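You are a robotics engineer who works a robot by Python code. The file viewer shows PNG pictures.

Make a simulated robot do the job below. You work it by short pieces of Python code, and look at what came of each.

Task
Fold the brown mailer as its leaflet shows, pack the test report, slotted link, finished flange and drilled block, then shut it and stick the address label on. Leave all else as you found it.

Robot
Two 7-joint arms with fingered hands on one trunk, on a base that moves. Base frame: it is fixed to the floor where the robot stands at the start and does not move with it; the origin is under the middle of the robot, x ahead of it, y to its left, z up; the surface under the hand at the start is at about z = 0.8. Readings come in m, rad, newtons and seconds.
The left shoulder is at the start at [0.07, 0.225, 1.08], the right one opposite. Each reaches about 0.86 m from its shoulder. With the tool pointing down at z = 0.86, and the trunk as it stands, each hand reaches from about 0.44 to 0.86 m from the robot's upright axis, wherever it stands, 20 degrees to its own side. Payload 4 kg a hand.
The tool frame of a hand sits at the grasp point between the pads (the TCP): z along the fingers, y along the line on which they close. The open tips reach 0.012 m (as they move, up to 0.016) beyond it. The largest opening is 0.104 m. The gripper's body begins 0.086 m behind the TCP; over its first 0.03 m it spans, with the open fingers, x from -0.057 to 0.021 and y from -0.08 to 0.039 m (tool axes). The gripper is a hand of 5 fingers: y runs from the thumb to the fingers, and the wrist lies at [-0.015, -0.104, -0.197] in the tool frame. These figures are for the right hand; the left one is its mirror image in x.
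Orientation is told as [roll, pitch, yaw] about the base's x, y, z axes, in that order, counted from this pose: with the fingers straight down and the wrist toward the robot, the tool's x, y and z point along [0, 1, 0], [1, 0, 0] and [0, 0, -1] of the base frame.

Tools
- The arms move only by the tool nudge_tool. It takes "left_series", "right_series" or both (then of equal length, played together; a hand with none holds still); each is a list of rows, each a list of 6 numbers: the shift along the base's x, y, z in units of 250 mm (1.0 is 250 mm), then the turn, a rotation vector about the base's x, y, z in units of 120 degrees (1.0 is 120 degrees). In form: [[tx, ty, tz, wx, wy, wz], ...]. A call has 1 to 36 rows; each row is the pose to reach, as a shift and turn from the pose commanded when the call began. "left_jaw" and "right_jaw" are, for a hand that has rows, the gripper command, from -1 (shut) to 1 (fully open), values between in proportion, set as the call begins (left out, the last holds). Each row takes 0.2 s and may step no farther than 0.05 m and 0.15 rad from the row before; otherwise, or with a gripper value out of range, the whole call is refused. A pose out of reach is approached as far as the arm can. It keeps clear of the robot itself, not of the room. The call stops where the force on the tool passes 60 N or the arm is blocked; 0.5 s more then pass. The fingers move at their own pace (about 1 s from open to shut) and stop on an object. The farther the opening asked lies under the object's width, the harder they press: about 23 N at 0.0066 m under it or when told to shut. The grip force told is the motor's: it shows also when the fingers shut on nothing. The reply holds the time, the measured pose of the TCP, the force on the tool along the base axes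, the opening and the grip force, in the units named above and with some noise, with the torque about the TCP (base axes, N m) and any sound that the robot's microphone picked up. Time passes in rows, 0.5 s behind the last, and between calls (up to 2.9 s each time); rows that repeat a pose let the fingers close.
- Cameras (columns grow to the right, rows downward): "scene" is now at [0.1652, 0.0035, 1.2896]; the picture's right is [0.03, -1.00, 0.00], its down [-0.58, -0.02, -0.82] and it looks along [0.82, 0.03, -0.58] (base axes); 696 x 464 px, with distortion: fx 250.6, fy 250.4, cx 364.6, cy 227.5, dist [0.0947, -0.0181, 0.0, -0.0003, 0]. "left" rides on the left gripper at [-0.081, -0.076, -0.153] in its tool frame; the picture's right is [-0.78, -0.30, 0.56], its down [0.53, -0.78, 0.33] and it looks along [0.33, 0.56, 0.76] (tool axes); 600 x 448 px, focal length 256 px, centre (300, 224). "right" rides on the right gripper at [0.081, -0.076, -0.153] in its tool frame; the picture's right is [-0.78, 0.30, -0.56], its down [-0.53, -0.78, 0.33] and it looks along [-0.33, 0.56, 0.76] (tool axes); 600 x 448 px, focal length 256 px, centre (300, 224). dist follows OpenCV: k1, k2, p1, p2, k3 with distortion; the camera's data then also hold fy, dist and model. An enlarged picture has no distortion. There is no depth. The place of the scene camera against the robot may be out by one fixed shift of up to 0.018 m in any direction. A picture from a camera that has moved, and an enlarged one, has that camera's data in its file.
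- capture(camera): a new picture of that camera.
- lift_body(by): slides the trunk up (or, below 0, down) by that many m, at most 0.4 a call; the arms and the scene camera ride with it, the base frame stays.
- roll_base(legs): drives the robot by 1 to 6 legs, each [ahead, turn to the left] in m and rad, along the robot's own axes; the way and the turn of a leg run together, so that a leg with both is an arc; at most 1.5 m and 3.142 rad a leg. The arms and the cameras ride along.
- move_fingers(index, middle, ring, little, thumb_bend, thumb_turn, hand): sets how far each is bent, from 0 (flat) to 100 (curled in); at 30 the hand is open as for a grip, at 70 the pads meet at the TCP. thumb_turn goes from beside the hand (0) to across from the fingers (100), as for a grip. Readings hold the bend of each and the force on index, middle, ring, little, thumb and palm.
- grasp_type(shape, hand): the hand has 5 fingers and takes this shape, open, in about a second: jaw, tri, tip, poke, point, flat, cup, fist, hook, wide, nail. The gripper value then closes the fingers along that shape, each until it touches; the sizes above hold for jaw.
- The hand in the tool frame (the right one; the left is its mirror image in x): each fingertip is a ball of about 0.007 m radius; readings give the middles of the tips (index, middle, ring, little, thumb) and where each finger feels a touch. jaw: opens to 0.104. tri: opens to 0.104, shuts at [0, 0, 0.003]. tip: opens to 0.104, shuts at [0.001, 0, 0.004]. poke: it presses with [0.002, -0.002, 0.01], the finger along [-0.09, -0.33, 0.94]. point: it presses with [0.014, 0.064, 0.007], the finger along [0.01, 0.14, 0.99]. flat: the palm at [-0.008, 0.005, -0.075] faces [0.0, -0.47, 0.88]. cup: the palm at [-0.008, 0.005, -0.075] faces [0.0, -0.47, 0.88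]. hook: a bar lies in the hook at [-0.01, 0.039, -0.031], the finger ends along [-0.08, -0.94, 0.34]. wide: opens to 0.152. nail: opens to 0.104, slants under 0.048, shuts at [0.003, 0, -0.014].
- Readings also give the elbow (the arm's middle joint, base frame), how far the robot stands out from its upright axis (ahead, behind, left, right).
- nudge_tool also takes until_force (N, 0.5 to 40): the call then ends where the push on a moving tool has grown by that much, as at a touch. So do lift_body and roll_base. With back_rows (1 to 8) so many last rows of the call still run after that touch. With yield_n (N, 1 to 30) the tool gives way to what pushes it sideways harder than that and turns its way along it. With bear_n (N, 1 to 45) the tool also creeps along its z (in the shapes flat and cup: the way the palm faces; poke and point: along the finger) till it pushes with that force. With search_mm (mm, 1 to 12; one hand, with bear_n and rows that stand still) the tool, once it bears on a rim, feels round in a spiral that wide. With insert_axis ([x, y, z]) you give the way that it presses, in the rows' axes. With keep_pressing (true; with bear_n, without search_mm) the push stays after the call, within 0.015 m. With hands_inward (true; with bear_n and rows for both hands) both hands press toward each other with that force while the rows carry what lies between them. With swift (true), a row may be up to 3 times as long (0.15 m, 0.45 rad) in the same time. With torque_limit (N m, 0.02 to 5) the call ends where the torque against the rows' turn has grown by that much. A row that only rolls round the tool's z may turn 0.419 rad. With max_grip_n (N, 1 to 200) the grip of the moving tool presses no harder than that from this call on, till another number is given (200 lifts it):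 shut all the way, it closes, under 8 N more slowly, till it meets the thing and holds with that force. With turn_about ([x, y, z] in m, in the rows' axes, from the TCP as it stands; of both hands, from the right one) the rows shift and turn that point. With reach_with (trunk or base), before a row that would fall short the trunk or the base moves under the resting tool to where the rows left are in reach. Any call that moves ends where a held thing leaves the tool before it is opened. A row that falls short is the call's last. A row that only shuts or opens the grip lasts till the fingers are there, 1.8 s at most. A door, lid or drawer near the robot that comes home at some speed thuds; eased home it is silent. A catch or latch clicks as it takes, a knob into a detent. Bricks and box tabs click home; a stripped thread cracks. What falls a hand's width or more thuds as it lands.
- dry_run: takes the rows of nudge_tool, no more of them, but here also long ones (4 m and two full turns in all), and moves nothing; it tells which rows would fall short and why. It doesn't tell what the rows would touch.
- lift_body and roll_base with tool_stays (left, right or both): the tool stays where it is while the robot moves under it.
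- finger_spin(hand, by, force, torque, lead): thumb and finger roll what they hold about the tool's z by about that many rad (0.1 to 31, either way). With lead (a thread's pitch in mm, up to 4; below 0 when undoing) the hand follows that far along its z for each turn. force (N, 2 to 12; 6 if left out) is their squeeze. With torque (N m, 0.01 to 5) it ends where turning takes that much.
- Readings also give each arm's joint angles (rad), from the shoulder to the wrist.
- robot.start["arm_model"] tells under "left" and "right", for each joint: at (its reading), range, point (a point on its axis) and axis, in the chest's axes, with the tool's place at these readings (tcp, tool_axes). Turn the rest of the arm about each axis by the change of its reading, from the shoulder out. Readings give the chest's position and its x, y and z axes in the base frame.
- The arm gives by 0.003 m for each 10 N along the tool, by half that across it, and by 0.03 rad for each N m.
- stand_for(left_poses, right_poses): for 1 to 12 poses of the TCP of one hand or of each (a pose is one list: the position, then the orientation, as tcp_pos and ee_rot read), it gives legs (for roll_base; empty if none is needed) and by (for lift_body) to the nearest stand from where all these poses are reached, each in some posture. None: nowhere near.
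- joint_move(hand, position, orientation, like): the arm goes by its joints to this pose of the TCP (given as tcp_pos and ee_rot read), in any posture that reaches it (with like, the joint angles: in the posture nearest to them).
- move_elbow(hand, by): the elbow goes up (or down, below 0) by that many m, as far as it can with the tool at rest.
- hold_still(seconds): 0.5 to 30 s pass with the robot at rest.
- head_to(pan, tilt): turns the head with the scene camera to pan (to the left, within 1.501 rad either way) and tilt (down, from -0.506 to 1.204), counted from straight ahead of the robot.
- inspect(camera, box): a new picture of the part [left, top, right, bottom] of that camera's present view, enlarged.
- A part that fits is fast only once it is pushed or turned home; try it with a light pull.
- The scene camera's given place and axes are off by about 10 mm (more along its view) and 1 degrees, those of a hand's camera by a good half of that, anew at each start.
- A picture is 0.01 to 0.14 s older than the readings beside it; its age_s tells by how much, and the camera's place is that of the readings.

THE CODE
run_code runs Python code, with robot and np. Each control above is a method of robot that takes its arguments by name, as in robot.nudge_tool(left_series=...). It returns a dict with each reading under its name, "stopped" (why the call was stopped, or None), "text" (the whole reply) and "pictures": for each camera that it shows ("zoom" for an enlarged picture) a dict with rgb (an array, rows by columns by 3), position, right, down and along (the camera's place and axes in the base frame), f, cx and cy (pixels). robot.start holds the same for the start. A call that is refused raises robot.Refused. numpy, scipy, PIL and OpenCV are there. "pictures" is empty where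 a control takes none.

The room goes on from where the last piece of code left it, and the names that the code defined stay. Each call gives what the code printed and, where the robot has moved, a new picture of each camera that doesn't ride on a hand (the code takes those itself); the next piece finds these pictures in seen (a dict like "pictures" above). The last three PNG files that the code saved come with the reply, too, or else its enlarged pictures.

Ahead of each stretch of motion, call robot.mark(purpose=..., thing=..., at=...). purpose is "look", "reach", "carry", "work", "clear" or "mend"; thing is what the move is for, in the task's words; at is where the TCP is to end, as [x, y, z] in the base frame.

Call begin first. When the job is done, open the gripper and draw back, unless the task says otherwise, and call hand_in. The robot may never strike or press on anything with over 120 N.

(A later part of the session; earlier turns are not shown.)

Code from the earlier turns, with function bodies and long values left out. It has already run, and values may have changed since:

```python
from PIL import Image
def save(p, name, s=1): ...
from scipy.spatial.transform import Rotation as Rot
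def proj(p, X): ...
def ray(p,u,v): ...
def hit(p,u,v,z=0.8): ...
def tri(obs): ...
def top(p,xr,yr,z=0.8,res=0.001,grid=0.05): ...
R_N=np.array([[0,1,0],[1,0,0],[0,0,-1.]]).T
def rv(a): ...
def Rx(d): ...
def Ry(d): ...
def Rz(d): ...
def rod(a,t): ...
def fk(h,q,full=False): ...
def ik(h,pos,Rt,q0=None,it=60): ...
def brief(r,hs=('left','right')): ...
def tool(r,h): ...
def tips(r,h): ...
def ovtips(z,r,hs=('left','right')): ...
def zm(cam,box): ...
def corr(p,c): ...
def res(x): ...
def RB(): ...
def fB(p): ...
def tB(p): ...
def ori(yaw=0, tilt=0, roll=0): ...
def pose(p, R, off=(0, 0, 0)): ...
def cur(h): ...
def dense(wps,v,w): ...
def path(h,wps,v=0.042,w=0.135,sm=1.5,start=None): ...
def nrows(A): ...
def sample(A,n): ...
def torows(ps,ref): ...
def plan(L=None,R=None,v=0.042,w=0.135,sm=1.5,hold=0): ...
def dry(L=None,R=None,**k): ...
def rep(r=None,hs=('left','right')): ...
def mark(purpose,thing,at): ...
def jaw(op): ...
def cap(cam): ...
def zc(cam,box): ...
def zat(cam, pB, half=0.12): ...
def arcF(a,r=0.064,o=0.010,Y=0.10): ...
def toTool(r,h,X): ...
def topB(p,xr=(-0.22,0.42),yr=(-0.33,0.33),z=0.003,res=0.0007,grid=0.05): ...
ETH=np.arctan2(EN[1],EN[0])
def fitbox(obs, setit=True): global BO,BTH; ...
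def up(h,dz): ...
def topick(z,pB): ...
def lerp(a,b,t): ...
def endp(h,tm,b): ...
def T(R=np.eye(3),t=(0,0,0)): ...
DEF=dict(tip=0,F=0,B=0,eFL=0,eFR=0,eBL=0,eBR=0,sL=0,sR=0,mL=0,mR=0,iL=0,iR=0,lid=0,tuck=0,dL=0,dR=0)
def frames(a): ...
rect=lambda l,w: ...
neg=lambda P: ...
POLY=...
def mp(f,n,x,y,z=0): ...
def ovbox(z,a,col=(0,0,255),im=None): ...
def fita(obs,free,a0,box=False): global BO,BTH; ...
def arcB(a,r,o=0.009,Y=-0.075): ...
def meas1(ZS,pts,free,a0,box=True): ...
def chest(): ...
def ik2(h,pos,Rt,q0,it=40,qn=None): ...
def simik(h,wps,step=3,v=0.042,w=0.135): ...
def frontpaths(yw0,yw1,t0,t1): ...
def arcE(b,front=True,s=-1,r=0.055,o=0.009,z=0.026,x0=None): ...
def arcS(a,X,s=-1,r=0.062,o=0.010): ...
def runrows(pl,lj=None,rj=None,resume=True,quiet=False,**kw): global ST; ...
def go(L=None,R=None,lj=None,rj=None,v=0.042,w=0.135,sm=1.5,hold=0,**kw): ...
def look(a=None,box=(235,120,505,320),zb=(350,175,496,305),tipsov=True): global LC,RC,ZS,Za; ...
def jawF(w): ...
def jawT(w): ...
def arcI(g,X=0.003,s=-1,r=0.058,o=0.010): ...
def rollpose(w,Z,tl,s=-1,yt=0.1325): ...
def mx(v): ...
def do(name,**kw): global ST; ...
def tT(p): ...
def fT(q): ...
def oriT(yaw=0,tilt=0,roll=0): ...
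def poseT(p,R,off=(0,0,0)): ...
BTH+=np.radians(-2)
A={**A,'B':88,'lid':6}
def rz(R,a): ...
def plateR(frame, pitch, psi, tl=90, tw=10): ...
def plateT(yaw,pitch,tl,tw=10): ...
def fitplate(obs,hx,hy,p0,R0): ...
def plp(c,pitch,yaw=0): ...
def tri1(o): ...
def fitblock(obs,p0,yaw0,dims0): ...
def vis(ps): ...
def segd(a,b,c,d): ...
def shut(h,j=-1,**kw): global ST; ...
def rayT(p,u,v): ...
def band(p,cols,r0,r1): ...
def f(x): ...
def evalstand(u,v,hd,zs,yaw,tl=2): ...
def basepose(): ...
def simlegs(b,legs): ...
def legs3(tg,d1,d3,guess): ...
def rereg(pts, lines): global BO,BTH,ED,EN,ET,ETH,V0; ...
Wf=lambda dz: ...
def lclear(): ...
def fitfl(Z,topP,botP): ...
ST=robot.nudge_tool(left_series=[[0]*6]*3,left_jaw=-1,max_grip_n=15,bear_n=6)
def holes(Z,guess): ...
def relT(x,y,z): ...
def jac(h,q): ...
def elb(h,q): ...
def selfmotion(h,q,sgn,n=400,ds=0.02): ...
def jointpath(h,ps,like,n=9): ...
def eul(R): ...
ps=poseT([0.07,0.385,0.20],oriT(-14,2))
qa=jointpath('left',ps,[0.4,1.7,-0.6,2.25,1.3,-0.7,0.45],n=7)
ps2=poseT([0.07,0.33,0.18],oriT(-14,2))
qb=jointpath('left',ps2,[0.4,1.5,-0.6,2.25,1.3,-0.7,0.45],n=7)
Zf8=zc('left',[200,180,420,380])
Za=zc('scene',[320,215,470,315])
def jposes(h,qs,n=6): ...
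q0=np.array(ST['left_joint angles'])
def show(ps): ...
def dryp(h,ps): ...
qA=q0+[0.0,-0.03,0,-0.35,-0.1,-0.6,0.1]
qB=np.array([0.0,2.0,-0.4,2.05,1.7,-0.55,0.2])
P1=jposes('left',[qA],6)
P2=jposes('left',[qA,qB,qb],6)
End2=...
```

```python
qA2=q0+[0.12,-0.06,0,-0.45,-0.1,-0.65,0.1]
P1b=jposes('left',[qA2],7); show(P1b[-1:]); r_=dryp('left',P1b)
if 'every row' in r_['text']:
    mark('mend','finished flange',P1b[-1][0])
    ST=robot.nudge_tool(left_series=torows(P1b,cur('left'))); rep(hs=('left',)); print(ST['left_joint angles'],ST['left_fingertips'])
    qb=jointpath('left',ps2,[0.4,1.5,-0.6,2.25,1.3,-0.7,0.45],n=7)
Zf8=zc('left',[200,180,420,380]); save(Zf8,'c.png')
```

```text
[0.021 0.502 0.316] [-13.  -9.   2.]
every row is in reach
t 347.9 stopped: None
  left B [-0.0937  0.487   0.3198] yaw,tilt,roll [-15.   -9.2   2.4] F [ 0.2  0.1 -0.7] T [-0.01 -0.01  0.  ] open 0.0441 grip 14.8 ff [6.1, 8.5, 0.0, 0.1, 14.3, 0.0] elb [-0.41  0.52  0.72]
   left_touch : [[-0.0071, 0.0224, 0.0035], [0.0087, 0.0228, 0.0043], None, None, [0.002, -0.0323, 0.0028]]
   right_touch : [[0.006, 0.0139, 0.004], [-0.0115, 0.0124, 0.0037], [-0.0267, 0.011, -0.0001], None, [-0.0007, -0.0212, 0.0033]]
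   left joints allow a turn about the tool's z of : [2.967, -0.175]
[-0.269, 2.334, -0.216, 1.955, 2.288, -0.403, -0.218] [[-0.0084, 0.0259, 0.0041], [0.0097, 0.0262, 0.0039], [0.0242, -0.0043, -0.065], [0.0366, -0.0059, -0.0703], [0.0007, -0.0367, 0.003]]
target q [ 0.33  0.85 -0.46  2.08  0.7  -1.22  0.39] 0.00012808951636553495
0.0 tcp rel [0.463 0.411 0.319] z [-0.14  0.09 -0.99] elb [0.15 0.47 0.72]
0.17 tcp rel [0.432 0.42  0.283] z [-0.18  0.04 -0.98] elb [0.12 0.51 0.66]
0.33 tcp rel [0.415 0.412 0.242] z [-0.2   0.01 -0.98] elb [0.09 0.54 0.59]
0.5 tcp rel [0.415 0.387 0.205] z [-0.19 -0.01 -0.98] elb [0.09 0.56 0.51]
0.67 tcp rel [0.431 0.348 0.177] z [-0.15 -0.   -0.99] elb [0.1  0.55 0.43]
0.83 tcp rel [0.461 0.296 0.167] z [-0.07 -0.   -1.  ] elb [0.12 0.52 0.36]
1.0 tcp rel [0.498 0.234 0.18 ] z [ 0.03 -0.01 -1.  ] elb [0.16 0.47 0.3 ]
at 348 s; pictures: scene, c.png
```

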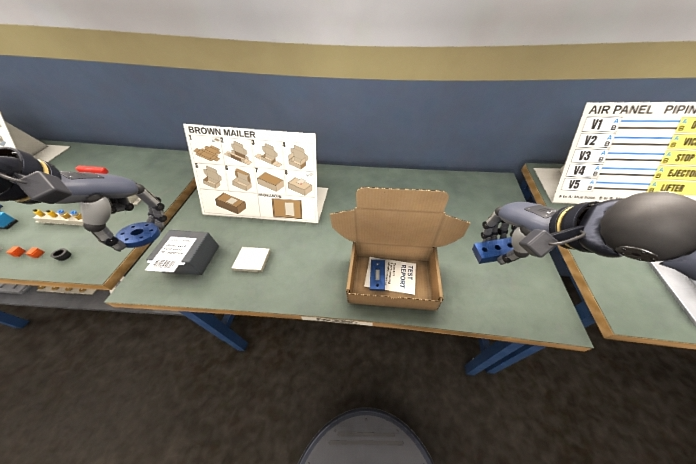

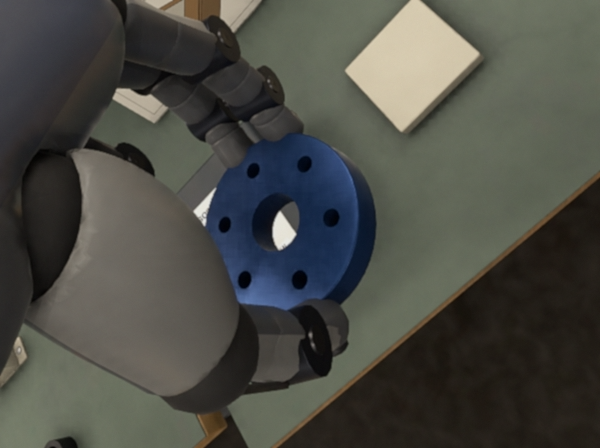

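```python
ps3=poseT([0.09,0.27,0.175],oriT(-10,2))
qc=jointpath('left',ps3,[0.45,0.9,-0.55,2.1,0.7,-1.2,0.5],n=7)
mark('carry','finished flange',fB([-0.005,-0.003,0.02]))
for P_,q_ in ((ps3,qc),(ps2,qb)):
    try:
        do('joint_move',hand='left',position=P_[0].tolist(),orientation=eul(P_[1]),like=q_.tolist()); done=True; break
    except robot.Refused as e: print('refused',e)
rep(hs=('left',)); print(ST['left_joint angles'],ST['left_fingertips'])
Zf8=zc('left',[200,180,420,380]); save(Zf8,'c.png')
```

```text
target q [ 0.48  0.71 -0.67  2.05  0.52 -1.32  0.58] 0.00018189942073569088
0.0 tcp rel [0.463 0.411 0.319] z [-0.14  0.09 -0.99] elb [0.15 0.47 0.72]
0.17 tcp rel [0.425 0.428 0.276] z [-0.2   0.03 -0.98] elb [0.11 0.52 0.65]
0.33 tcp rel [0.405 0.419 0.226] z [-0.24 -0.01 -0.97] elb [0.09 0.55 0.57]
0.5 tcp rel [0.407 0.385 0.179] z [-0.25 -0.02 -0.97] elb [0.09 0.55 0.48]
0.67 tcp rel [0.43  0.33  0.148] z [-0.21 -0.02 -0.98] elb [0.11 0.54 0.4 ]
0.83 tcp rel [0.47  0.257 0.144] z [-0.11 -0.   -0.99] elb [0.15 0.49 0.33]
1.0 tcp rel [0.513 0.173 0.175] z [ 0.03 -0.01 -1.  ] elb [0.2  0.43 0.28]
t 352.0 stopped: None
  left B [-0.0305  0.2535  0.1756] yaw,tilt,roll [-11.6   2.1  -0.2] F [ 0.1  1.1 -0.6] T [ 0.02 -0.02  0.  ] open 0.0441 grip 14.7 ff [5.9, 8.6, 0.0, 0.0, 14.2, 0.0] elb [-0.35  0.49  0.28]
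   left_touch : [[-0.0071, 0.0222, 0.0036], [0.009, 0.0234, 0.0045], None, None, [0.002, -0.0316, 0.003]]
   right_touch : [[0.0063, 0.0137, 0.0036], [-0.01, 0.0119, 0.004], [-0.0263, 0.0111, -0.0002], None, [-0.0018, -0.0216, 0.0034]]
[0.475, 0.716, -0.661, 2.056, 0.524, -1.316, 0.585] [[-0.0084, 0.0259, 0.0041], [0.0097, 0.0262, 0.0039], [0.0242, -0.0043, -0.065], [0.0366, -0.0059, -0.0703], [0.0007, -0.0367, 0.003]]
at 352 s; pictures: scene, c.png
```

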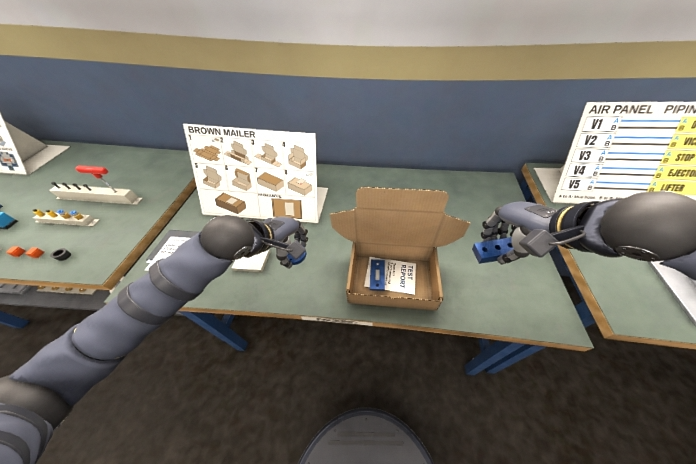

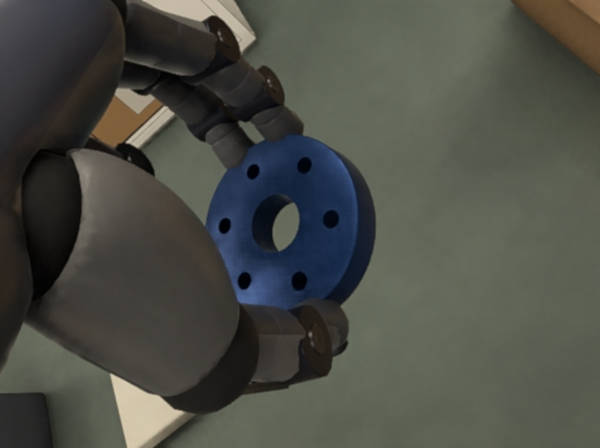

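```python
a_=tB(hit(Za,135,407,0.8)); b_=tB(hit(Za,540,438,0.8)); print(a_.round(4),b_.round(4),[tB(hit(Za,*uv,0.881)).round(4) for uv in [(158,126),(543,150)]])
mid=(a_+b_)/2; BO=fB([mid[0]+0.081,mid[1],0]); BTH+=np.arctan2(-(a_[0]-b_[0]),a_[1]-b_[1])*0.7
print('link',[tB(hit(Za,*uv,0.817)).round(3) for uv in [(239,206),(303,209),(304,343),(234,342)]])
print('report',[tB(hit(Za,*uv,0.807)).round(3) for uv in [(233,194),(448,225),(440,367),(208,330)]])
FO=np.array([0.002,-0.005,0.0]); Rf=ori(0,0.7,0)
W=[pose([-0.02,0.12,0.15],ori(-5,2),FO),pose([-0.008,0.005,0.12],ori(0,1),FO),pose([-0.004,-0.009,0.07],Rf,FO),pose([-0.004,-0.009,0.026],Rf,FO)]
dry(L=W)
go(L=W,v=0.032,resume=False)
if not ST['stopped']: go(L=[pose([-0.004,-0.009,0.014],Rf,FO)],v=0.005,until_force=2.5,resume=False)
Za=zc('scene',[320,215,470,315]); save(Za,'a.png'); LC=cap('left'); save(LC,'b.png')
```

```text
[-0.079   0.1255  0.    ] [-0.0837 -0.1227  0.    ] [array([0.0782, 0.1223, 0.081 ]), array([ 0.0735, -0.1261,  0.081 ])]
link [array([0.06 , 0.067, 0.017]), array([0.061, 0.023, 0.017]), array([-0.038,  0.02 ,  0.017]), array([-0.041,  0.064,  0.017])]
report [array([0.076, 0.072, 0.007]), array([ 0.061, -0.076,  0.007]), array([-0.043, -0.066,  0.007]), array([-0.029,  0.082,  0.007])]
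rows 10 every row is in reach
left fingertips at the last pose, as now bent (base frame): [[0.7, -0.355, 0.822], [0.696, -0.337, 0.822], [0.663, -0.329, 0.891], [0.659, -0.317, 0.896], [0.637, -0.358, 0.822]]
t 355.1 stopped: None
  left B [ 0.0027 -0.0134  0.0248] yaw,tilt,roll [-0.   0.6  0.2] F [ 0.6  0.3 -1.4] T [-0.01  0.03  0.01] open 0.0441 grip 14.9 ff [7.2, 9.0, 0.0, 0.1, 14.7, 0.0] elb [-0.28  0.26  0.24]
   left_touch : [[-0.0061, 0.0208, 0.0034], [0.0081, 0.0226, 0.0032], None, None, [0.002, -0.0318, 0.0028]]
   right_touch : [[0.0055, 0.015, 0.004], [-0.0102, 0.0117, 0.0042], [-0.0277, 0.0105, 0.0008], None, [-0.0012, -0.0218, 0.0038]]
   left joints allow a turn about the tool's z of : [1.92, -0.349]
t 356.4 stopped: stopped in row 4 (left hand): the force on the tool changed by as much as was asked; the commanded pose now lies on the row's line, as far along as the tool got
  left B [ 0.0029 -0.0115  0.02  ] yaw,tilt,roll [-0.   0.6  0.2] F [0.  0.7 0.6] T [-0.01 -0.02 -0.01] open 0.0443 grip 14.7 ff [7.5, 8.9, 0.0, 0.0, 14.7, 0.1] elb [-0.28  0.26  0.24]
   left_touch : [[-0.0059, 0.0222, 0.004], [0.0082, 0.0228, 0.0039], None, None, [0.0021, -0.0322, 0.0026]]
   right_touch : [[0.0063, 0.0142, 0.0043], [-0.0099, 0.0115, 0.0039], [-0.0285, 0.0102, -0.0003], None, [-0.0015, -0.0224, 0.0029]]
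   left joints allow a turn about the tool's z of : [1.92, -0.349]
   stopped in row 4 (left hand) : the force on the tool changed by as much as was asked; the commanded pose now lies on the row's line, as far along as the tool got
at 356 s; pictures: scene, a.png, b.png
```

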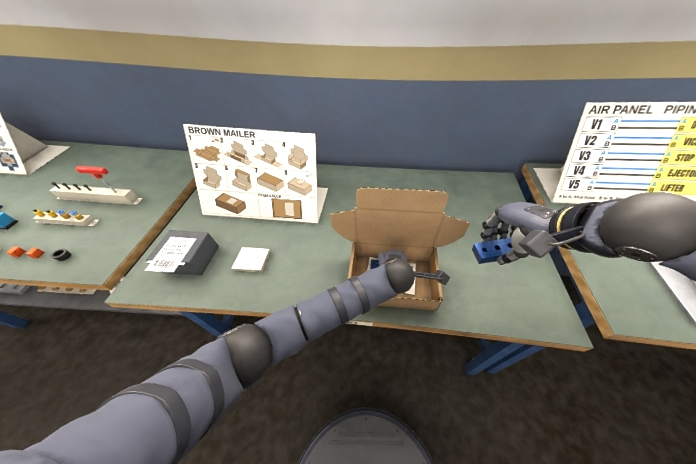

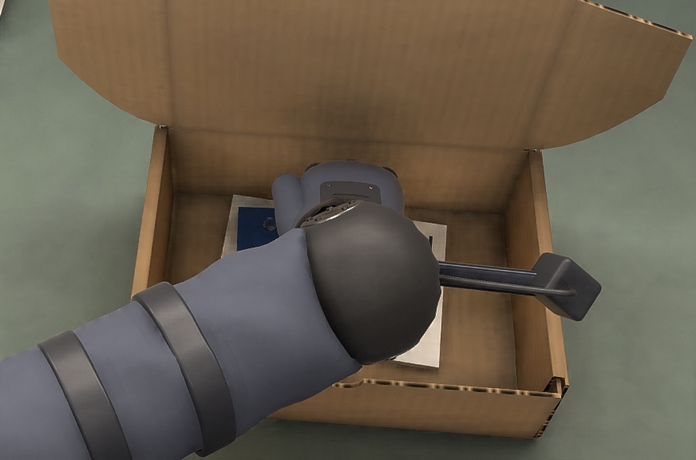

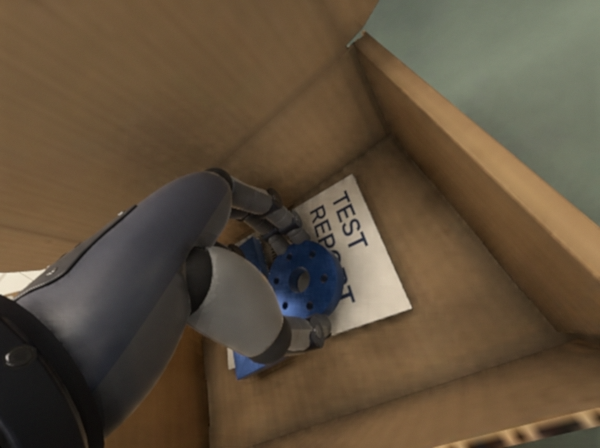

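```python
Zb3=zc('right',[190,180,410,380]); save(Zb3,'a.png')
Zs=zc('scene',[455,205,555,280]); save(Zs,'b.png')
Zf9=zc('left',[210,160,430,400]); save(Zf9,'c.png')
```

```text
at 356 s; pictures: a.png, b.png, c.png
```

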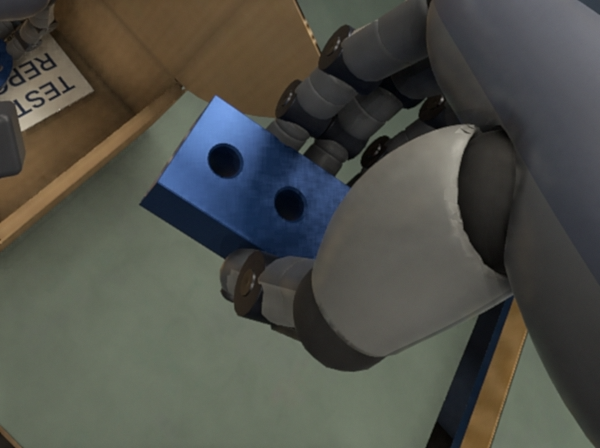

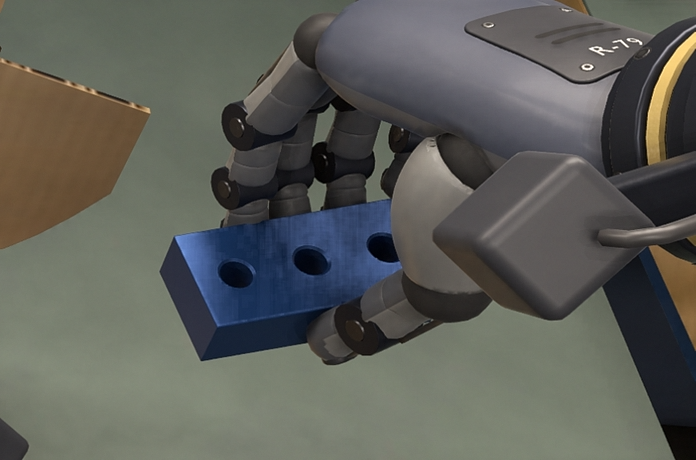

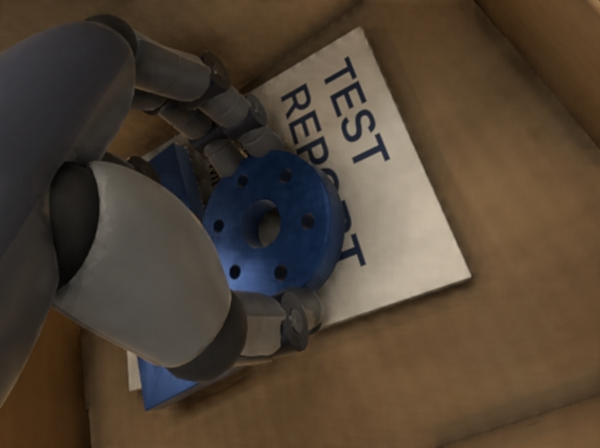

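```python
p,R=cur('right')
obs=[(Zb3,217,96,(1,1,0.011)),(Zb3,157,182,(-1,1,0.011)),(Zb3,140,203,(-1,1,-0.011)),(Zb3,225,160,(0,0.62,0.011)),(Zb3,290,203,(0,0,0.011))]
obs2=[(Zs,176,236,(1,1,0.011)),(Zs,218,324,(-1,1,0.011)),(Zs,200,361,(-1,1,-0.011)),(Zs,159,272,(1,1,-0.011)),(Zs,236,273,(0,0.62,0.011)),(Zs,311,260,(0,0,0.011))]
for o in (obs,obs2):
    pc,Rc=fitplate(o,0.0175,0.0375,p+[0,0,-0.005],rv([0,0,BTH+0.2])); print((R.T@(pc-p)).round(4)); print((R.T@Rc).round(3))
pc,Rc=fitplate(obs,0.0175,0.0375,p+[0,0,-0.005],rv([0,0,BTH+0.2])); PBk=R.T@(pc-p); RBk=R.T@Rc
print('flange',np.mean([tB(hit(Zf9,*uv,0.818)) for uv in [(242,180),(286,176),(308,221),(281,272),(235,272),(218,225)]],0).round(4))
def bkp(c,yaw,lean=0,tip=0):
    Rt=RB()@Ry(-lean)@Rx(tip)@Rz(yaw)@RBk.T
    return (fB(c)-Rt@PBk,Rt)
def ext(ps):
    p,R=ps; f=lambda x:tB(p+R@np.array(x)).round(3)
    print(' tcp',f([0,0,0]),'index',f([0.006,0.018,0.004]),'mid',f([-0.011,0.016,0.004]),'thumb',f([0,-0.027,0.003]),'thumb base',f([0,-0.055,-0.058]),'palm side',f([-0.057,0.02,-0.1]),f([-0.057,-0.05,-0.1]),'little',f([-0.052,0.045,-0.04]),'wrist',f([-0.015,-0.104,-0.197]))
for yaw,lean in ((90,0),(85,4),(80,6)): ext(bkp([0.008,-0.06,0.018],yaw,lean))
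```

```text
res [-1.2 -0.9 -0.5 -0.8  0.5  0.2  2.   1.6 -0.9 -0. ]
[-0.0041 -0.0015  0.0068]
[[-0.13   0.977  0.17 ]
 [ 0.991  0.13   0.011]
 [-0.012  0.17  -0.985]]
res [-1.8 -0.5 -0.7  0.7  0.3 -0.8  0.3  0.4  2.9 -0.8 -1.   0.9]
[-0.0087 -0.0004  0.0125]
[[-0.137  0.982  0.131]
 [ 0.99   0.13   0.057]
 [ 0.039  0.137 -0.99 ]]
res [-1.2 -0.9 -0.5 -0.8  0.5  0.2  2.   1.6 -0.9 -0. ]
flange [-0.0009 -0.0063  0.018 ]
 tcp [ 0.005 -0.059  0.025] index [-0.004 -0.042  0.023] mid [ 0.013 -0.042  0.02 ] thumb [ 0.008 -0.086  0.022] thumb base [ 0.022 -0.113  0.082] palm side [ 0.075 -0.031  0.115] [ 0.084 -0.1    0.114] little [ 0.057 -0.007  0.057] wrist [ 0.067 -0.158  0.216]
 tcp [ 0.005 -0.059  0.025] index [-0.003 -0.041  0.022] mid [ 0.014 -0.042  0.02 ] thumb [ 0.005 -0.086  0.022] thumb base [ 0.013 -0.114  0.082] palm side [ 0.07  -0.037  0.119] [ 0.073 -0.106  0.119] little [ 0.058 -0.012  0.06 ] wrist [ 0.044 -0.163  0.219]
 tcp [ 0.004 -0.058  0.025] index [-0.001 -0.04   0.022] mid [ 0.016 -0.043  0.021] thumb [ 0.003 -0.085  0.022] thumb base [ 0.006 -0.114  0.082] palm side [ 0.069 -0.043  0.121] [ 0.066 -0.113  0.12 ] little [ 0.061 -0.016  0.062] wrist [ 0.028 -0.167  0.219]
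at 356 s; pictures: none, as the robot has not moved
```

```python
p,R=cur('left')
go(L=[(p+RB()@np.array([0.002,0.0105,0.0]),R)],v=0.005,resume=False)
mark('clear','finished flange',fB([-0.03,0.2,0.17]))
ST=robot.nudge_tool(left_series=[[0]*6],left_jaw=jaw(0.07),max_grip_n=200)
p,R=cur('left')
Wl=[(p+[0,0,0.05],R),pose([-0.008,0.02,0.115],ori(-3,3)),pose([-0.02,0.14,0.15],ori(-15,5)),pose([-0.025,0.22,0.16],ori(-25,5))]
Wr=[pose([-0.07,-0.19,0.25],ori(35,3,2)),pose([-0.045,-0.17,0.2],ori(55,3,2))]
dry(L=Wl,R=Wr)
go(L=Wl,R=Wr,resume=False)
Za=zc('scene',[320,215,470,315]); save(Za,'a.png')
Wb=[bkp([-0.012,-0.09,0.14],78,4),bkp([0.0,-0.056,0.105],82,4),bkp([0.003,-0.056,0.028],82,4)]
dry(R=Wb); simik('right',Wb,step=2)
```

```text
t 357.4 stopped: None
  left B [ 0.0021 -0.0005  0.0203] yaw,tilt,roll [-0.   0.6  0.2] F [-0.3  0.3  0.3] T [-0.02 -0.04 -0.01] open 0.0443 grip 15.0 ff [7.5, 9.1, 0.0, 0.0, 14.5, 0.0] elb [-0.28  0.27  0.24]
   left_touch : [[-0.0061, 0.0214, 0.0039], [0.0079, 0.0235, 0.0041], None, None, [0.0013, -0.0325, 0.0027]]
   right_touch : [[0.0061, 0.0143, 0.0035], [-0.0098, 0.0128, 0.0035], [-0.028, 0.0096, -0.0002], None, [-0.001, -0.022, 0.0033]]
   left joints allow a turn about the tool's z of : [1.92, -0.524]
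rows 9 every row is in reach
left fingertips at the last pose, as now bent (base frame): [[0.639, -0.148, 0.96], [0.643, -0.13, 0.96], [0.594, -0.102, 1.015], [0.594, -0.091, 1.022], [0.558, -0.12, 0.953]]
right fingertips at the last pose, as now bent (base frame): [[0.662, -0.498, 0.997], [0.676, -0.505, 0.996], [0.691, -0.515, 0.999], [0.705, -0.522, 1.011], [0.65, -0.54, 0.995]]
t 361.2 stopped: None
  left B [-0.0251  0.2213  0.1589] yaw,tilt,roll [-24.8   5.3   0.1] F [ 0.2  0.1 -0.2] T [ 0.02  0.03 -0.01] open 0.0706 grip 0.1 ff [0.0, 0.0, 0.0, 0.0, 0.0, 0.0] elb [-0.34  0.51  0.32]
  right B [-0.0449 -0.1704  0.1975] yaw,tilt,roll [55.1  3.   1.9] F [ 1.  -0.2 -1.8] T [-0.   -0.02  0.01] open 0.0198 grip 23.3 ff [10.9, 5.2, 5.2, 0.2, 21.6, 0.0] elb [-0.32 -0.48  0.46]
   right_touch : [[0.0055, 0.0148, 0.0041], [-0.0108, 0.0121, 0.0042], [-0.0288, 0.011, 0.0001], None, [-0.001, -0.0219, 0.004]]
   left joints allow a turn about the tool's z of : [3.491, -1.396]
   right joints allow a turn about the tool's z of : [2.793, -2.967]
rows 9 every row is in reach
right fingertips at the last pose, as now bent (base frame): [[0.67, -0.378, 0.834], [0.687, -0.376, 0.832], [0.704, -0.375, 0.835], [0.721, -0.372, 0.845], [0.684, -0.419, 0.834]]
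0 [ 0.97  1.23 -1.25  1.95  1.54 -0.75 -0.33] 0.0 elb [-0.31 -0.47  0.44] wr [-0.09 -0.27  0.38]
2 [ 0.75  0.98 -0.92  1.77  1.56 -1.04 -0.61] 0.0 elb [-0.28 -0.43  0.37] wr [-0.04 -0.24  0.36]
4 [ 0.69  0.69 -0.75  1.55  1.48 -1.32 -0.86] 0.0001 elb [-0.25 -0.36  0.31] wr [ 0.01 -0.2   0.34]
6 [ 0.7   0.53 -0.81  1.32  1.44 -1.3  -1.04] 0.0 elb [-0.24 -0.32  0.29] wr [ 0.03 -0.16  0.28]
8 [ 0.68  0.48 -0.85  1.18  1.44 -1.22 -1.16] 0.0 elb [-0.24 -0.3   0.28] wr [ 0.03 -0.16  0.23]
at 361 s; pictures: scene, a.png
```

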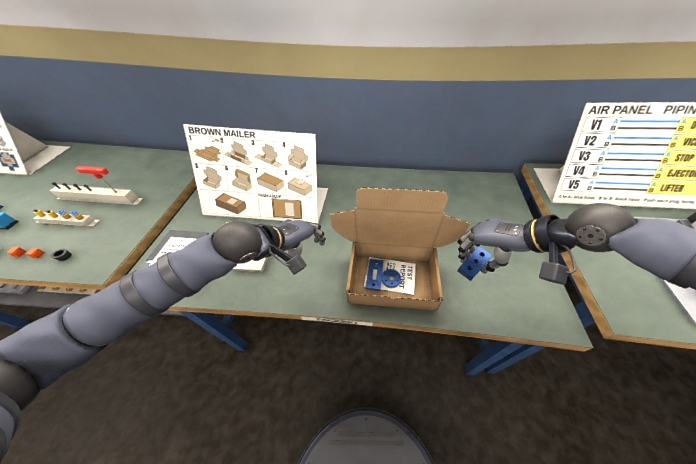

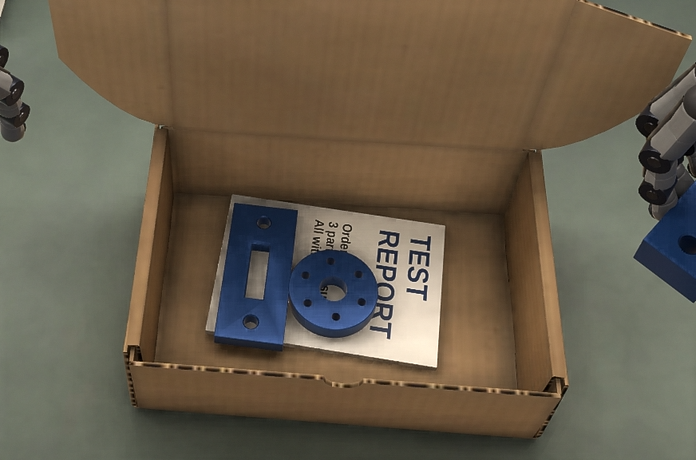

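```python
print('flange',tB(hit(Za,333,288,0.818)).round(4))
Wb=[bkp([-0.014,-0.09,0.14],78,4),bkp([-0.002,-0.054,0.105],83,4),bkp([0.002,-0.054,0.027],83,3.5)]
mark('carry','drilled block',bkp([0.002,-0.054,0.019],83,3.5)[0])
go(R=Wb,v=0.035,resume=False)
if not ST['stopped']: go(R=[bkp([0.002,-0.054,0.012],83,3.5)],v=0.005,until_force=2.5,resume=False)
Za=zc('scene',[320,215,470,315]); save(Za,'a.png'); RC=cap('right'); save(RC,'b.png')
```

```text
flange [0.0017 0.0018 0.018 ]
t 363.6 stopped: None
  right B [-0.0008 -0.051   0.0357] yaw,tilt,roll [90.5  0.6  6.2] F [-0.5  0.1 -1.3] T [ 0.03 -0.02 -0.01] open 0.0195 grip 22.7 ff [11.1, 5.3, 4.4, 0.1, 21.0, 0.0] elb [-0.2  -0.32  0.35]
   right_touch : [[0.0072, 0.0147, 0.0041], [-0.01, 0.0121, 0.0046], [-0.0264, 0.0109, -0.0004], None, [-0.0018, -0.0222, 0.0035]]
   right joints allow a turn about the tool's z of : [0.524, -1.047]
t 365.2 stopped: stopped in row 5 (right hand): the force on the tool changed by as much as was asked; the commanded pose now lies on the row's line, as far along as the tool got
  right B [-0.0016 -0.0533  0.0247] yaw,tilt,roll [90.4  0.7  6.2] F [ 0.4 -0.3  0.5] T [0.03 0.08 0.01] open 0.0198 grip 23.4 ff [11.6, 5.5, 4.0, 0.4, 21.2, 0.0] elb [-0.2  -0.32  0.34]
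   right_touch : [[0.0076, 0.0136, 0.0042], [-0.0089, 0.0122, 0.0049], [-0.0272, 0.011, 0.0], [-0.0413, 0.0086, -0.0101], [-0.001, -0.0225, 0.0032]]
   right joints allow a turn about the tool's z of : [0.524, -1.047]
   stopped in row 5 (right hand) : the force on the tool changed by as much as was asked; the commanded pose now lies on the row's line, as far along as the tool got
at 365 s; pictures: scene, a.png, b.png
```

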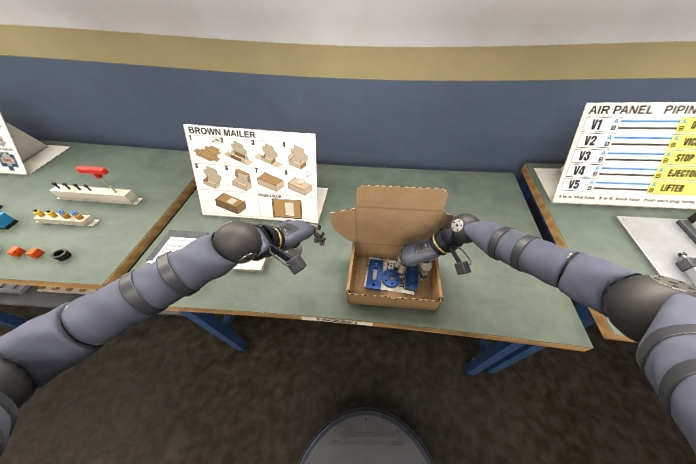

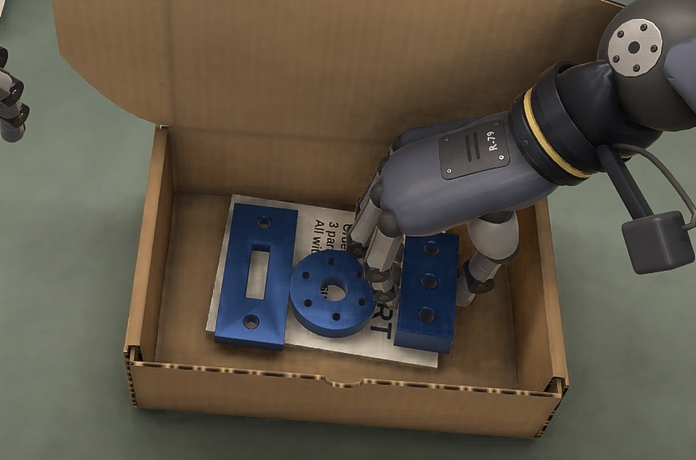

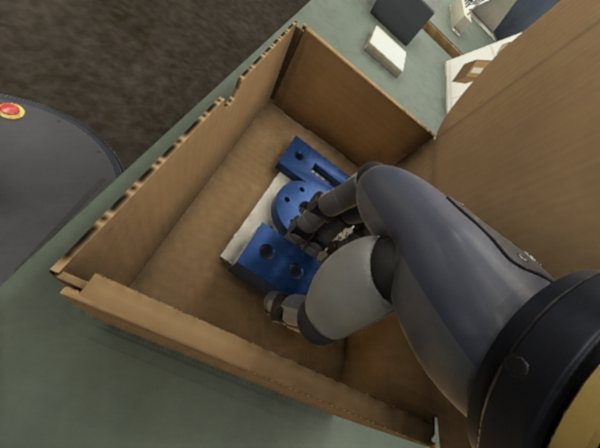

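```python
mark('clear','drilled block',fB([-0.03,-0.2,0.2]))
ST=robot.nudge_tool(right_series=[[0]*6],right_jaw=jaw(0.044))
p,R=cur('right')
Wr=[(p+[0,0,0.035]+RB()@np.array([-0.003,0,0]),R),pose([-0.014,-0.062,0.115],ori(84,1,4)),pose([-0.025,-0.15,0.17],ori(50,3,15)),pose([-0.02,-0.235,0.2],ori(18,2,32))]
dry(R=Wr); go(R=Wr,resume=False); print(ST['right_joint angles'])
ZS=zc('scene',[310,170,490,320]); save(ZS,'a.png'); LC=cap('left'); RC=cap('right'); save(LC,'b.png'); save(RC,'c.png')
```

```text
rows 14 every row is in reach
right fingertips at the last pose, as now bent (base frame): [[0.719, -0.554, 1.0], [0.727, -0.566, 0.992], [0.735, -0.58, 0.984], [0.745, -0.597, 0.987], [0.669, -0.588, 0.996]]
t 369.5 stopped: None
  right B [-0.0201 -0.2335  0.1996] yaw,tilt,roll [18.3  2.3 32.2] F [ 0.2 -0.6 -0.1] T [ 0.   -0.03 -0.02] open 0.0433 grip 0.1 ff [0.0, 0.1, 0.0, 0.0, 0.0, 0.0] elb [-0.36 -0.49  0.46]
   right joints allow a turn about the tool's z of : [0.0, -2.793]
[0.941, 1.395, -1.325, 1.778, 2.058, -0.515, -0.11]
at 370 s; pictures: scene, a.png, b.png, c.png
```

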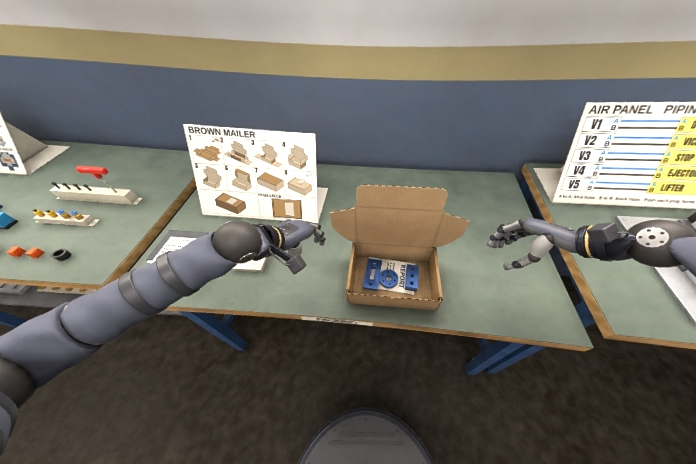

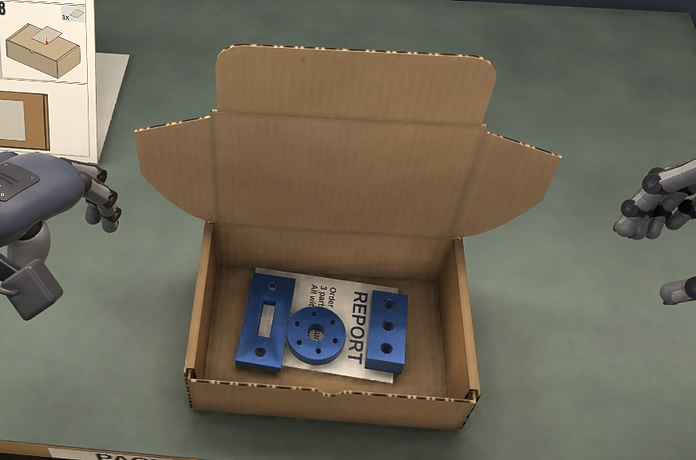

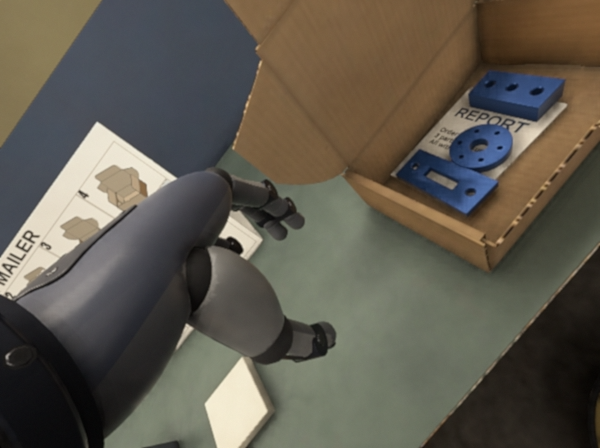

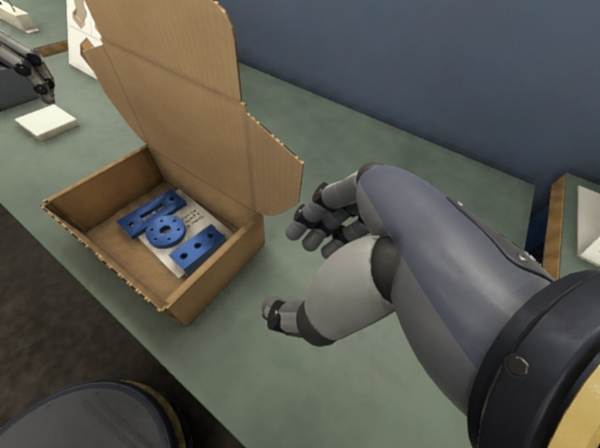

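```python
print(POLY['dR'],POLY['B'],DEF)
obs=[(ZS,135,131,('dL',0.0696,-0.1244)),(ZS,561,156,('dR',0.0696,0.1244)) ,(ZS,212,112,('lid',0.155,0.113)),(ZS,488,126,('lid',0.155,-0.113)),
     (RC,303,159,('dR',0.0696,0.1244)),(RC,246,102,('lid',0.155,-0.113)),(RC,83,50,('dL',0.0696,-0.1244)),(LC,232,146,('dL',0.0696,-0.1244)),(LC,256,50,('lid',0.155,0.113)),
     (ZS,191,407,('base',-0.081,0.1225)),(ZS,462,430,('base',-0.081,-0.1225)),(RC,187,325,('base',-0.081,-0.1225)),(RC,265,243,('base',0.081,-0.1225)),(LC,490,271,('base',-0.081,0.1225)),(LC,357,196,('base',0.081,0.1225))]
fr=frames(A); print([mp(fr,*o[3]).round(3) for o in obs[:4]])
```

```text
[(0, 0.002), (0.02, 0.009), (0.038, 0.022), (0.067, 0.066), (0.0696, 0.1244), (0, 0.151)] [(0, -0.121), (0.078, -0.121), (0.078, 0.121), (0, 0.121)] {'tip': 0, 'F': 0, 'B': 0, 'eFL': 0, 'eFR': 0, 'eBL': 0, 'eBR': 0, 'sL': 0, 'sR': 0, 'mL': 0, 'mR': 0, 'iL': 0, 'iR': 0, 'lid': 0, 'tuck': 0, 'dL': 0, 'dR': 0}
[array([0.075, 0.183, 0.204]), array([ 0.071, -0.183,  0.204]), array([0.073, 0.113, 0.235]), array([ 0.073, -0.113,  0.235])]
at 370 s; pictures: none, as the robot has not moved
```

```python
A=fita(obs,['lid','dL','dR'],A,box=True)
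obsT=[(RC,238,45,('tuck',0.06,-0.102))]
Image.fromarray(ovbox(ZS,A)).save('a.png'); Image.fromarray(ovbox(RC,A)).save('b.png')
fr=frames(A); print('tuck',mp(fr,'tuck',0.03,0).round(4),mp(fr,'tuck',0.074,0).round(4),'crease',mp(fr,'lid',0.10,-0.113).round(4))
for q,e in selfmotion('right',np.array(ST['right_joint angles']),-1,140)[::20]: print(q.round(2),e.round(2))
print(ST['right_fingertips'])
```

```text
{'B': 88, 'lid': 4.1, 'F': 85.7, 'eFR': 90, 'eBR': 90, 'dR': 0.6, 'sR': 90, 'mR': 90, 'iR': 90, 'eBL': 90, 'eFL': 90, 'sL': 90, 'mL': 90, 'iL': 90, 'dL': -0.9} res [-1.6 -1.9  2.6 -1.9 -0.5 -1.8 -0.  -1.3  2.3  4.6 -0.1  4.9 -0.7  0.6 -0.5  2.8  0.5  2.5  1.8  0.9 -2.5 -2.1  0.7  1.7 -0.2  0.3 -3.9 -1.7  9.1  6.6]
box moved [ 0.0008 -0.001   0.    ] -0.26
edge X at Y=+-0.2: [-0.125, -0.1292]
tuck [0.0769 0.     0.2648] [0.0753 0.     0.3088] crease [ 0.0801 -0.113   0.1799]
[ 0.93  1.39 -1.31  1.78  2.05 -0.52 -0.11] [-0.22 -0.48  0.46]
[ 0.68  1.37 -1.02  1.78  1.98 -0.57 -0.06] [-0.23 -0.48  0.45]
[ 0.44  1.33 -0.73  1.78  1.88 -0.63 -0.02] [-0.24 -0.48  0.43]
[ 0.23  1.24 -0.44  1.78  1.77 -0.74  0.03] [-0.25 -0.47  0.4 ]
[ 0.11  1.09 -0.18  1.78  1.62 -0.91  0.05] [-0.26 -0.45  0.35]
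[ 0.08  0.88  0.02  1.78  1.46 -1.13  0.05] [-0.26 -0.42  0.3 ]
[ 0.11  0.66  0.19  1.78  1.29 -1.36 -0.  ] [-0.25 -0.37  0.25]
[[0.006, 0.029, 0.0042], [-0.0109, 0.0289, 0.0035], [-0.0267, 0.0298, 0.0013], [-0.0421, 0.0318, -0.0117], [-0.0002, -0.0308, 0.0032]]
at 370 s; pictures: a.png, b.png
```

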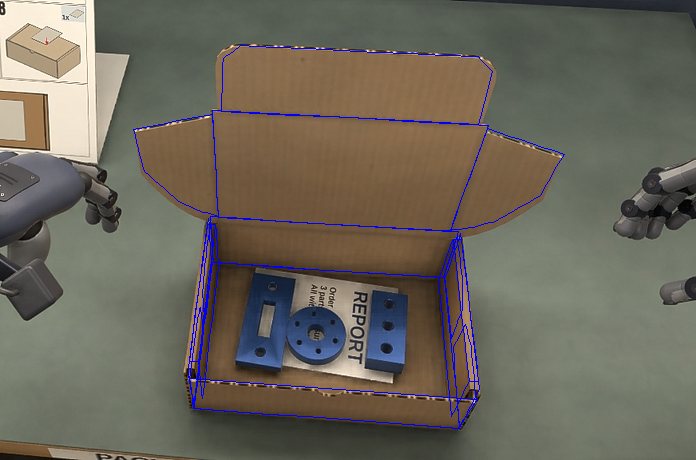

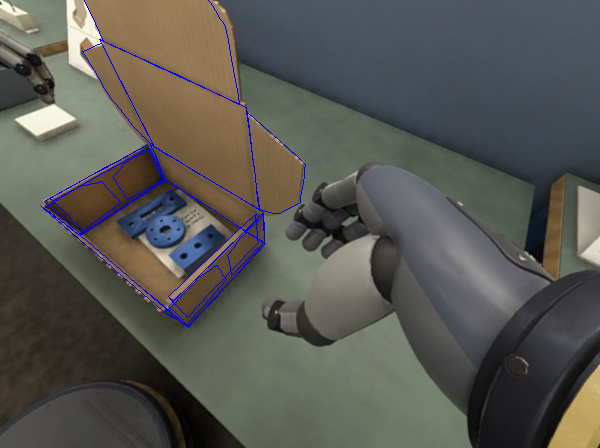

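```python
IRo=np.array([0.006,0.0495,0.004])
def arcD(al,r=0.052,Z=0.175,side=-1,cx=0.0795):
    a=np.radians(al); d=np.array([-np.sin(a),side*np.cos(a)]); n=np.array([np.cos(a),side*np.sin(a)])
    q=np.array([cx,side*0.113])+r*d+0.0085*n; return np.array([q[0],q[1],Z])
Rpr=ori(5,0,25); Rh=ori(0,5,0)
Wl=[pose([-0.005,0.16,0.27],ori(-15,5)),pose([0.045,0.05,0.345],ori(-3,5)),pose([0.074,-0.005,0.335],Rh),pose([0.0765,-0.01,0.266],Rh)]
Wr=[pose([0.085,-0.22,0.19],ori(10,0,27),IRo),pose([0.104,-0.195,0.18],Rpr,IRo),pose(arcD(-12),Rpr,IRo)]
Sr=[pose(arcD(a),Rpr,IRo) for a in range(0,141,10)]
dry(L=Wl,R=Wr); dry(R=Wr+Sr); simik('right',Wr+Sr,step=2)
```

```text
rows 12 every row is in reach
left fingertips at the last pose, as now bent (base frame): [[0.79, -0.337, 1.066], [0.787, -0.319, 1.066], [0.731, -0.314, 1.121], [0.727, -0.304, 1.128], [0.705, -0.345, 1.06]]
right fingertips at the last pose, as now bent (base frame): [[0.779, -0.487, 0.974], [0.784, -0.502, 0.967], [0.789, -0.518, 0.963], [0.796, -0.535, 0.969], [0.724, -0.51, 0.973]]
rows 9 every row is in reach
right fingertips at the last pose, as now bent (base frame): [[0.705, -0.417, 0.974], [0.709, -0.432, 0.967], [0.715, -0.448, 0.963], [0.722, -0.465, 0.969], [0.65, -0.44, 0.973]]
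0 [ 0.82  1.36 -1.17  1.76  1.93 -0.55  0.  ] 0.0002 elb [-0.35 -0.49  0.45] wr [-0.08 -0.37  0.36]
2 [ 0.69  1.14 -0.9   1.7   1.34 -0.7   0.51] 0.0 elb [-0.32 -0.46  0.4 ] wr [-0.04 -0.32  0.36]
4 [ 0.41  1.01 -0.58  1.86  1.03 -0.86  0.69] 0.0 elb [-0.34 -0.45  0.34] wr [-0.07 -0.28  0.35]
6 [ 0.24  0.88 -0.43  2.04  0.83 -1.02  0.79] 0.0002 elb [-0.36 -0.42  0.3 ] wr [-0.11 -0.23  0.35]
8 [ 0.35  0.79 -0.53  2.02  0.74 -1.07  0.86] 0.0 elb [-0.33 -0.4   0.29] wr [-0.1  -0.2   0.35]
at 370 s; pictures: scene
```

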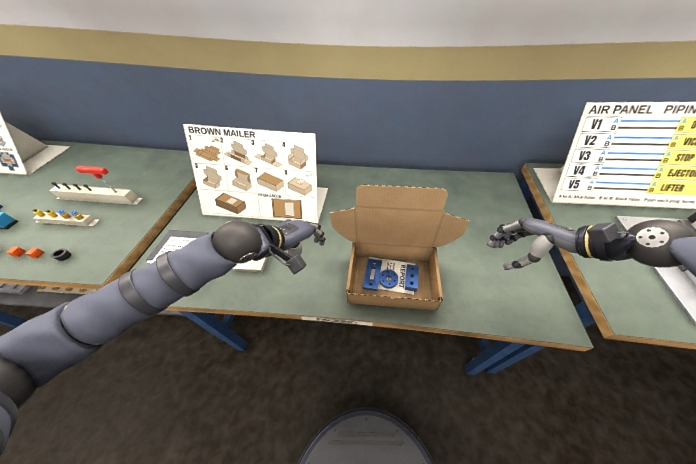

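```python
mark('reach','brown mailer',Wl[-1][0])
go(L=Wl,R=Wr,lj=jaw(0.055),rj=jaw(0.085),v=0.036,resume=False)
print([tB(t).round(3) for t in tips(ST,'left')],[tB(t).round(3) for t in tips(ST,'right')],ST['right_joint angles'],ST['left_joint angles'])
def look2(a=None,box=(310,170,490,320)):
    global ZS,LC,RC
    ZS=zc('scene',list(box)); LC=cap('left'); RC=cap('right')
    f=(lambda z:ovbox(z,a)) if a else (lambda z:z['rgb'])
    Image.fromarray(f(ZS)).save('a.png'); Image.fromarray(f(LC)).save('b.png'); Image.fromarray(f(RC)).save('c.png')
look2()
```

```text
t 373.1 stopped: None
  left B [ 0.0754 -0.0055  0.2749] yaw,tilt,roll [0.3 5.6 0.6] F [ 0.4  0.6 14. ] T [ 0.31 -0.01 -0.01] open 0.0545 grip 0.0 ff [0.0, 0.0, 14.7, 0.1, 0.0, 0.0] elb [-0.18  0.28  0.37]
  right B [ 0.0488 -0.1752  0.1741] yaw,tilt,roll [ 4.9 -0.3 24.7] F [ 0.9 -1.1  0. ] T [-0.04 -0.01  0.  ] open 0.0866 grip 0.1 ff [0.1, 0.1, 0.1, 0.0, 0.0, 0.0] elb [-0.28 -0.46  0.44]
   left_touch : [None, None, [0.0273, 0.0046, -0.0322], None, None]
   left joints allow a turn about the tool's z of : [2.094, -0.873]
   right joints allow a turn about the tool's z of : [2.793, 0.0]
[array([ 0.11 , -0.014,  0.274]), array([0.11 , 0.005, 0.274]), array([0.063, 0.019, 0.331]), array([0.061, 0.031, 0.336]), array([ 0.041, -0.006,  0.268])] [array([ 0.097, -0.163,  0.173]), array([ 0.099, -0.179,  0.166]), array([ 0.101, -0.197,  0.161]), array([ 0.1  , -0.215,  0.169]), array([-0.002, -0.179,  0.172])] [1.141, 1.134, -1.506, 1.74, 1.183, -0.536, 0.867] [1.145, 0.003, -1.159, 1.429, 0.387, -1.559, 1.075]
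at 373 s; pictures: scene, a.png, b.png, c.png
```

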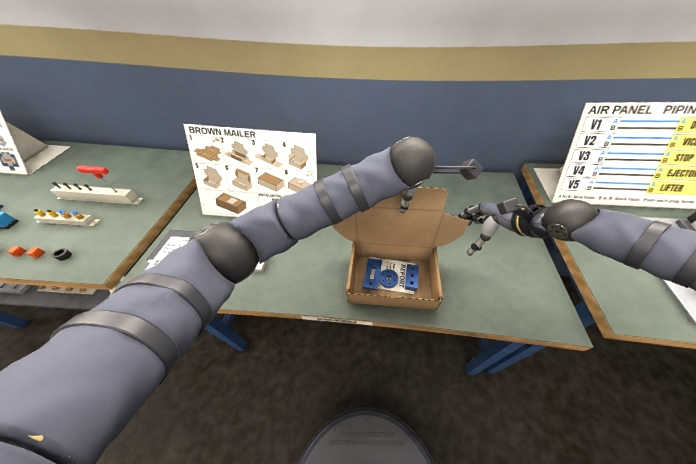

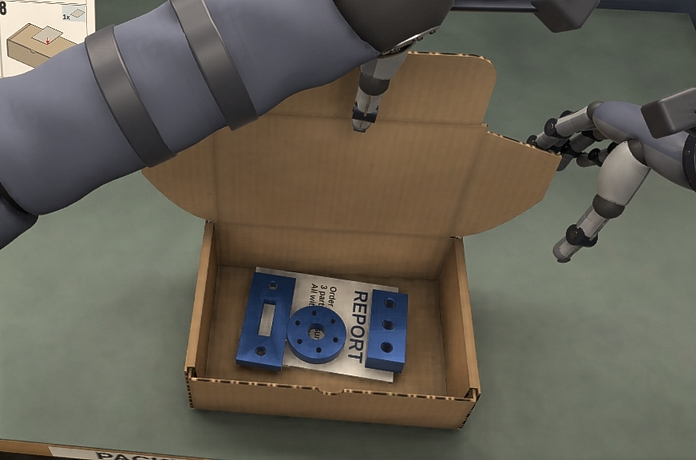

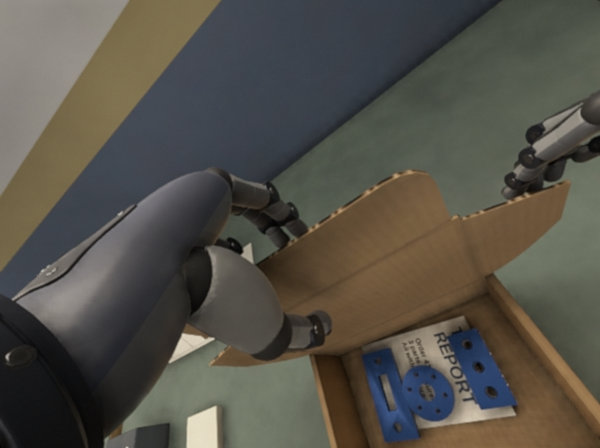

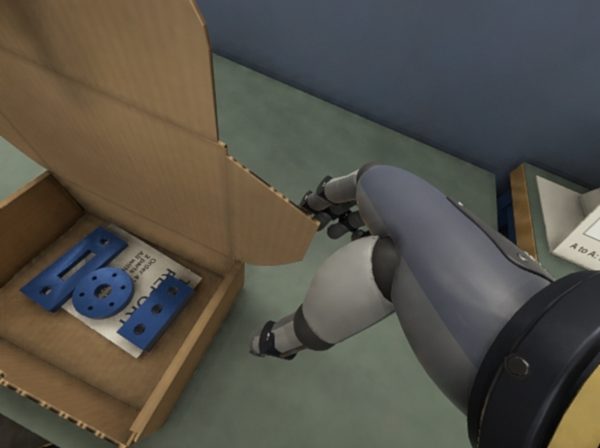

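```python
mark('work','brown mailer',cur('left')[0])
ST=robot.nudge_tool(left_series=[[0]*6],left_jaw=-1,bear_n=13,keep_pressing=True); rep(hs=('left',))
mark('work','brown mailer',pose(arcD(137),Rpr,IRo)[0])
go(R=[pose(arcD(a),Rpr,IRo) for a in range(0,91,10)],v=0.016,resume=False)
print([tB(t).round(3) for t in tips(ST,'right')])
look2({**A,'dR':90})
```

```text
t 375.6 stopped: None
  left B [ 0.0761 -0.0063  0.2737] yaw,tilt,roll [0.3 5.5 0.5] F [-0.3  2.7 11.5] T [ 0.23 -0.03  0.01] open 0.0001 grip 23.0 ff [4.2, 3.7, 11.2, 0.0, 8.0, 0.0] elb [-0.18  0.28  0.37]
   left_still pressing with : 13
   left_touch : [[-0.0087, 0.0, 0.0042], [0.0091, 0.0004, 0.0033], [0.0267, 0.0031, -0.0324], None, [-0.0001, -0.0026, 0.0039]]
   left joints allow a turn about the tool's z of : [2.094, -0.873]
t 377.7 stopped: None
  right B [-0.0188 -0.1343  0.1781] yaw,tilt,roll [ 4.9  0.4 25.4] F [ 0.8 -3.1 -0.8] T [ 0.02  0.03 -0.15] open 0.0854 grip 0.0 ff [2.5, 0.0, 0.0, 0.1, 0.0, 0.1] elb [-0.31 -0.47  0.44]
   left_still pressing with : 13
   left_touch : [[-0.0095, -0.0015, 0.0045], [0.0115, -0.001, 0.0028], None, None, [0.0013, -0.0037, 0.0024]]
   right_touch : [[0.0091, 0.0519, 0.0098], None, None, None, None]
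   right joints allow a turn about the tool's z of : [2.269, -0.175]
[array([ 0.03 , -0.123,  0.177]), array([ 0.031, -0.138,  0.17 ]), array([ 0.033, -0.156,  0.165]), array([ 0.032, -0.174,  0.173]), array([-0.07 , -0.137,  0.176])]
at 378 s; pictures: scene, a.png, b.png, c.png
```

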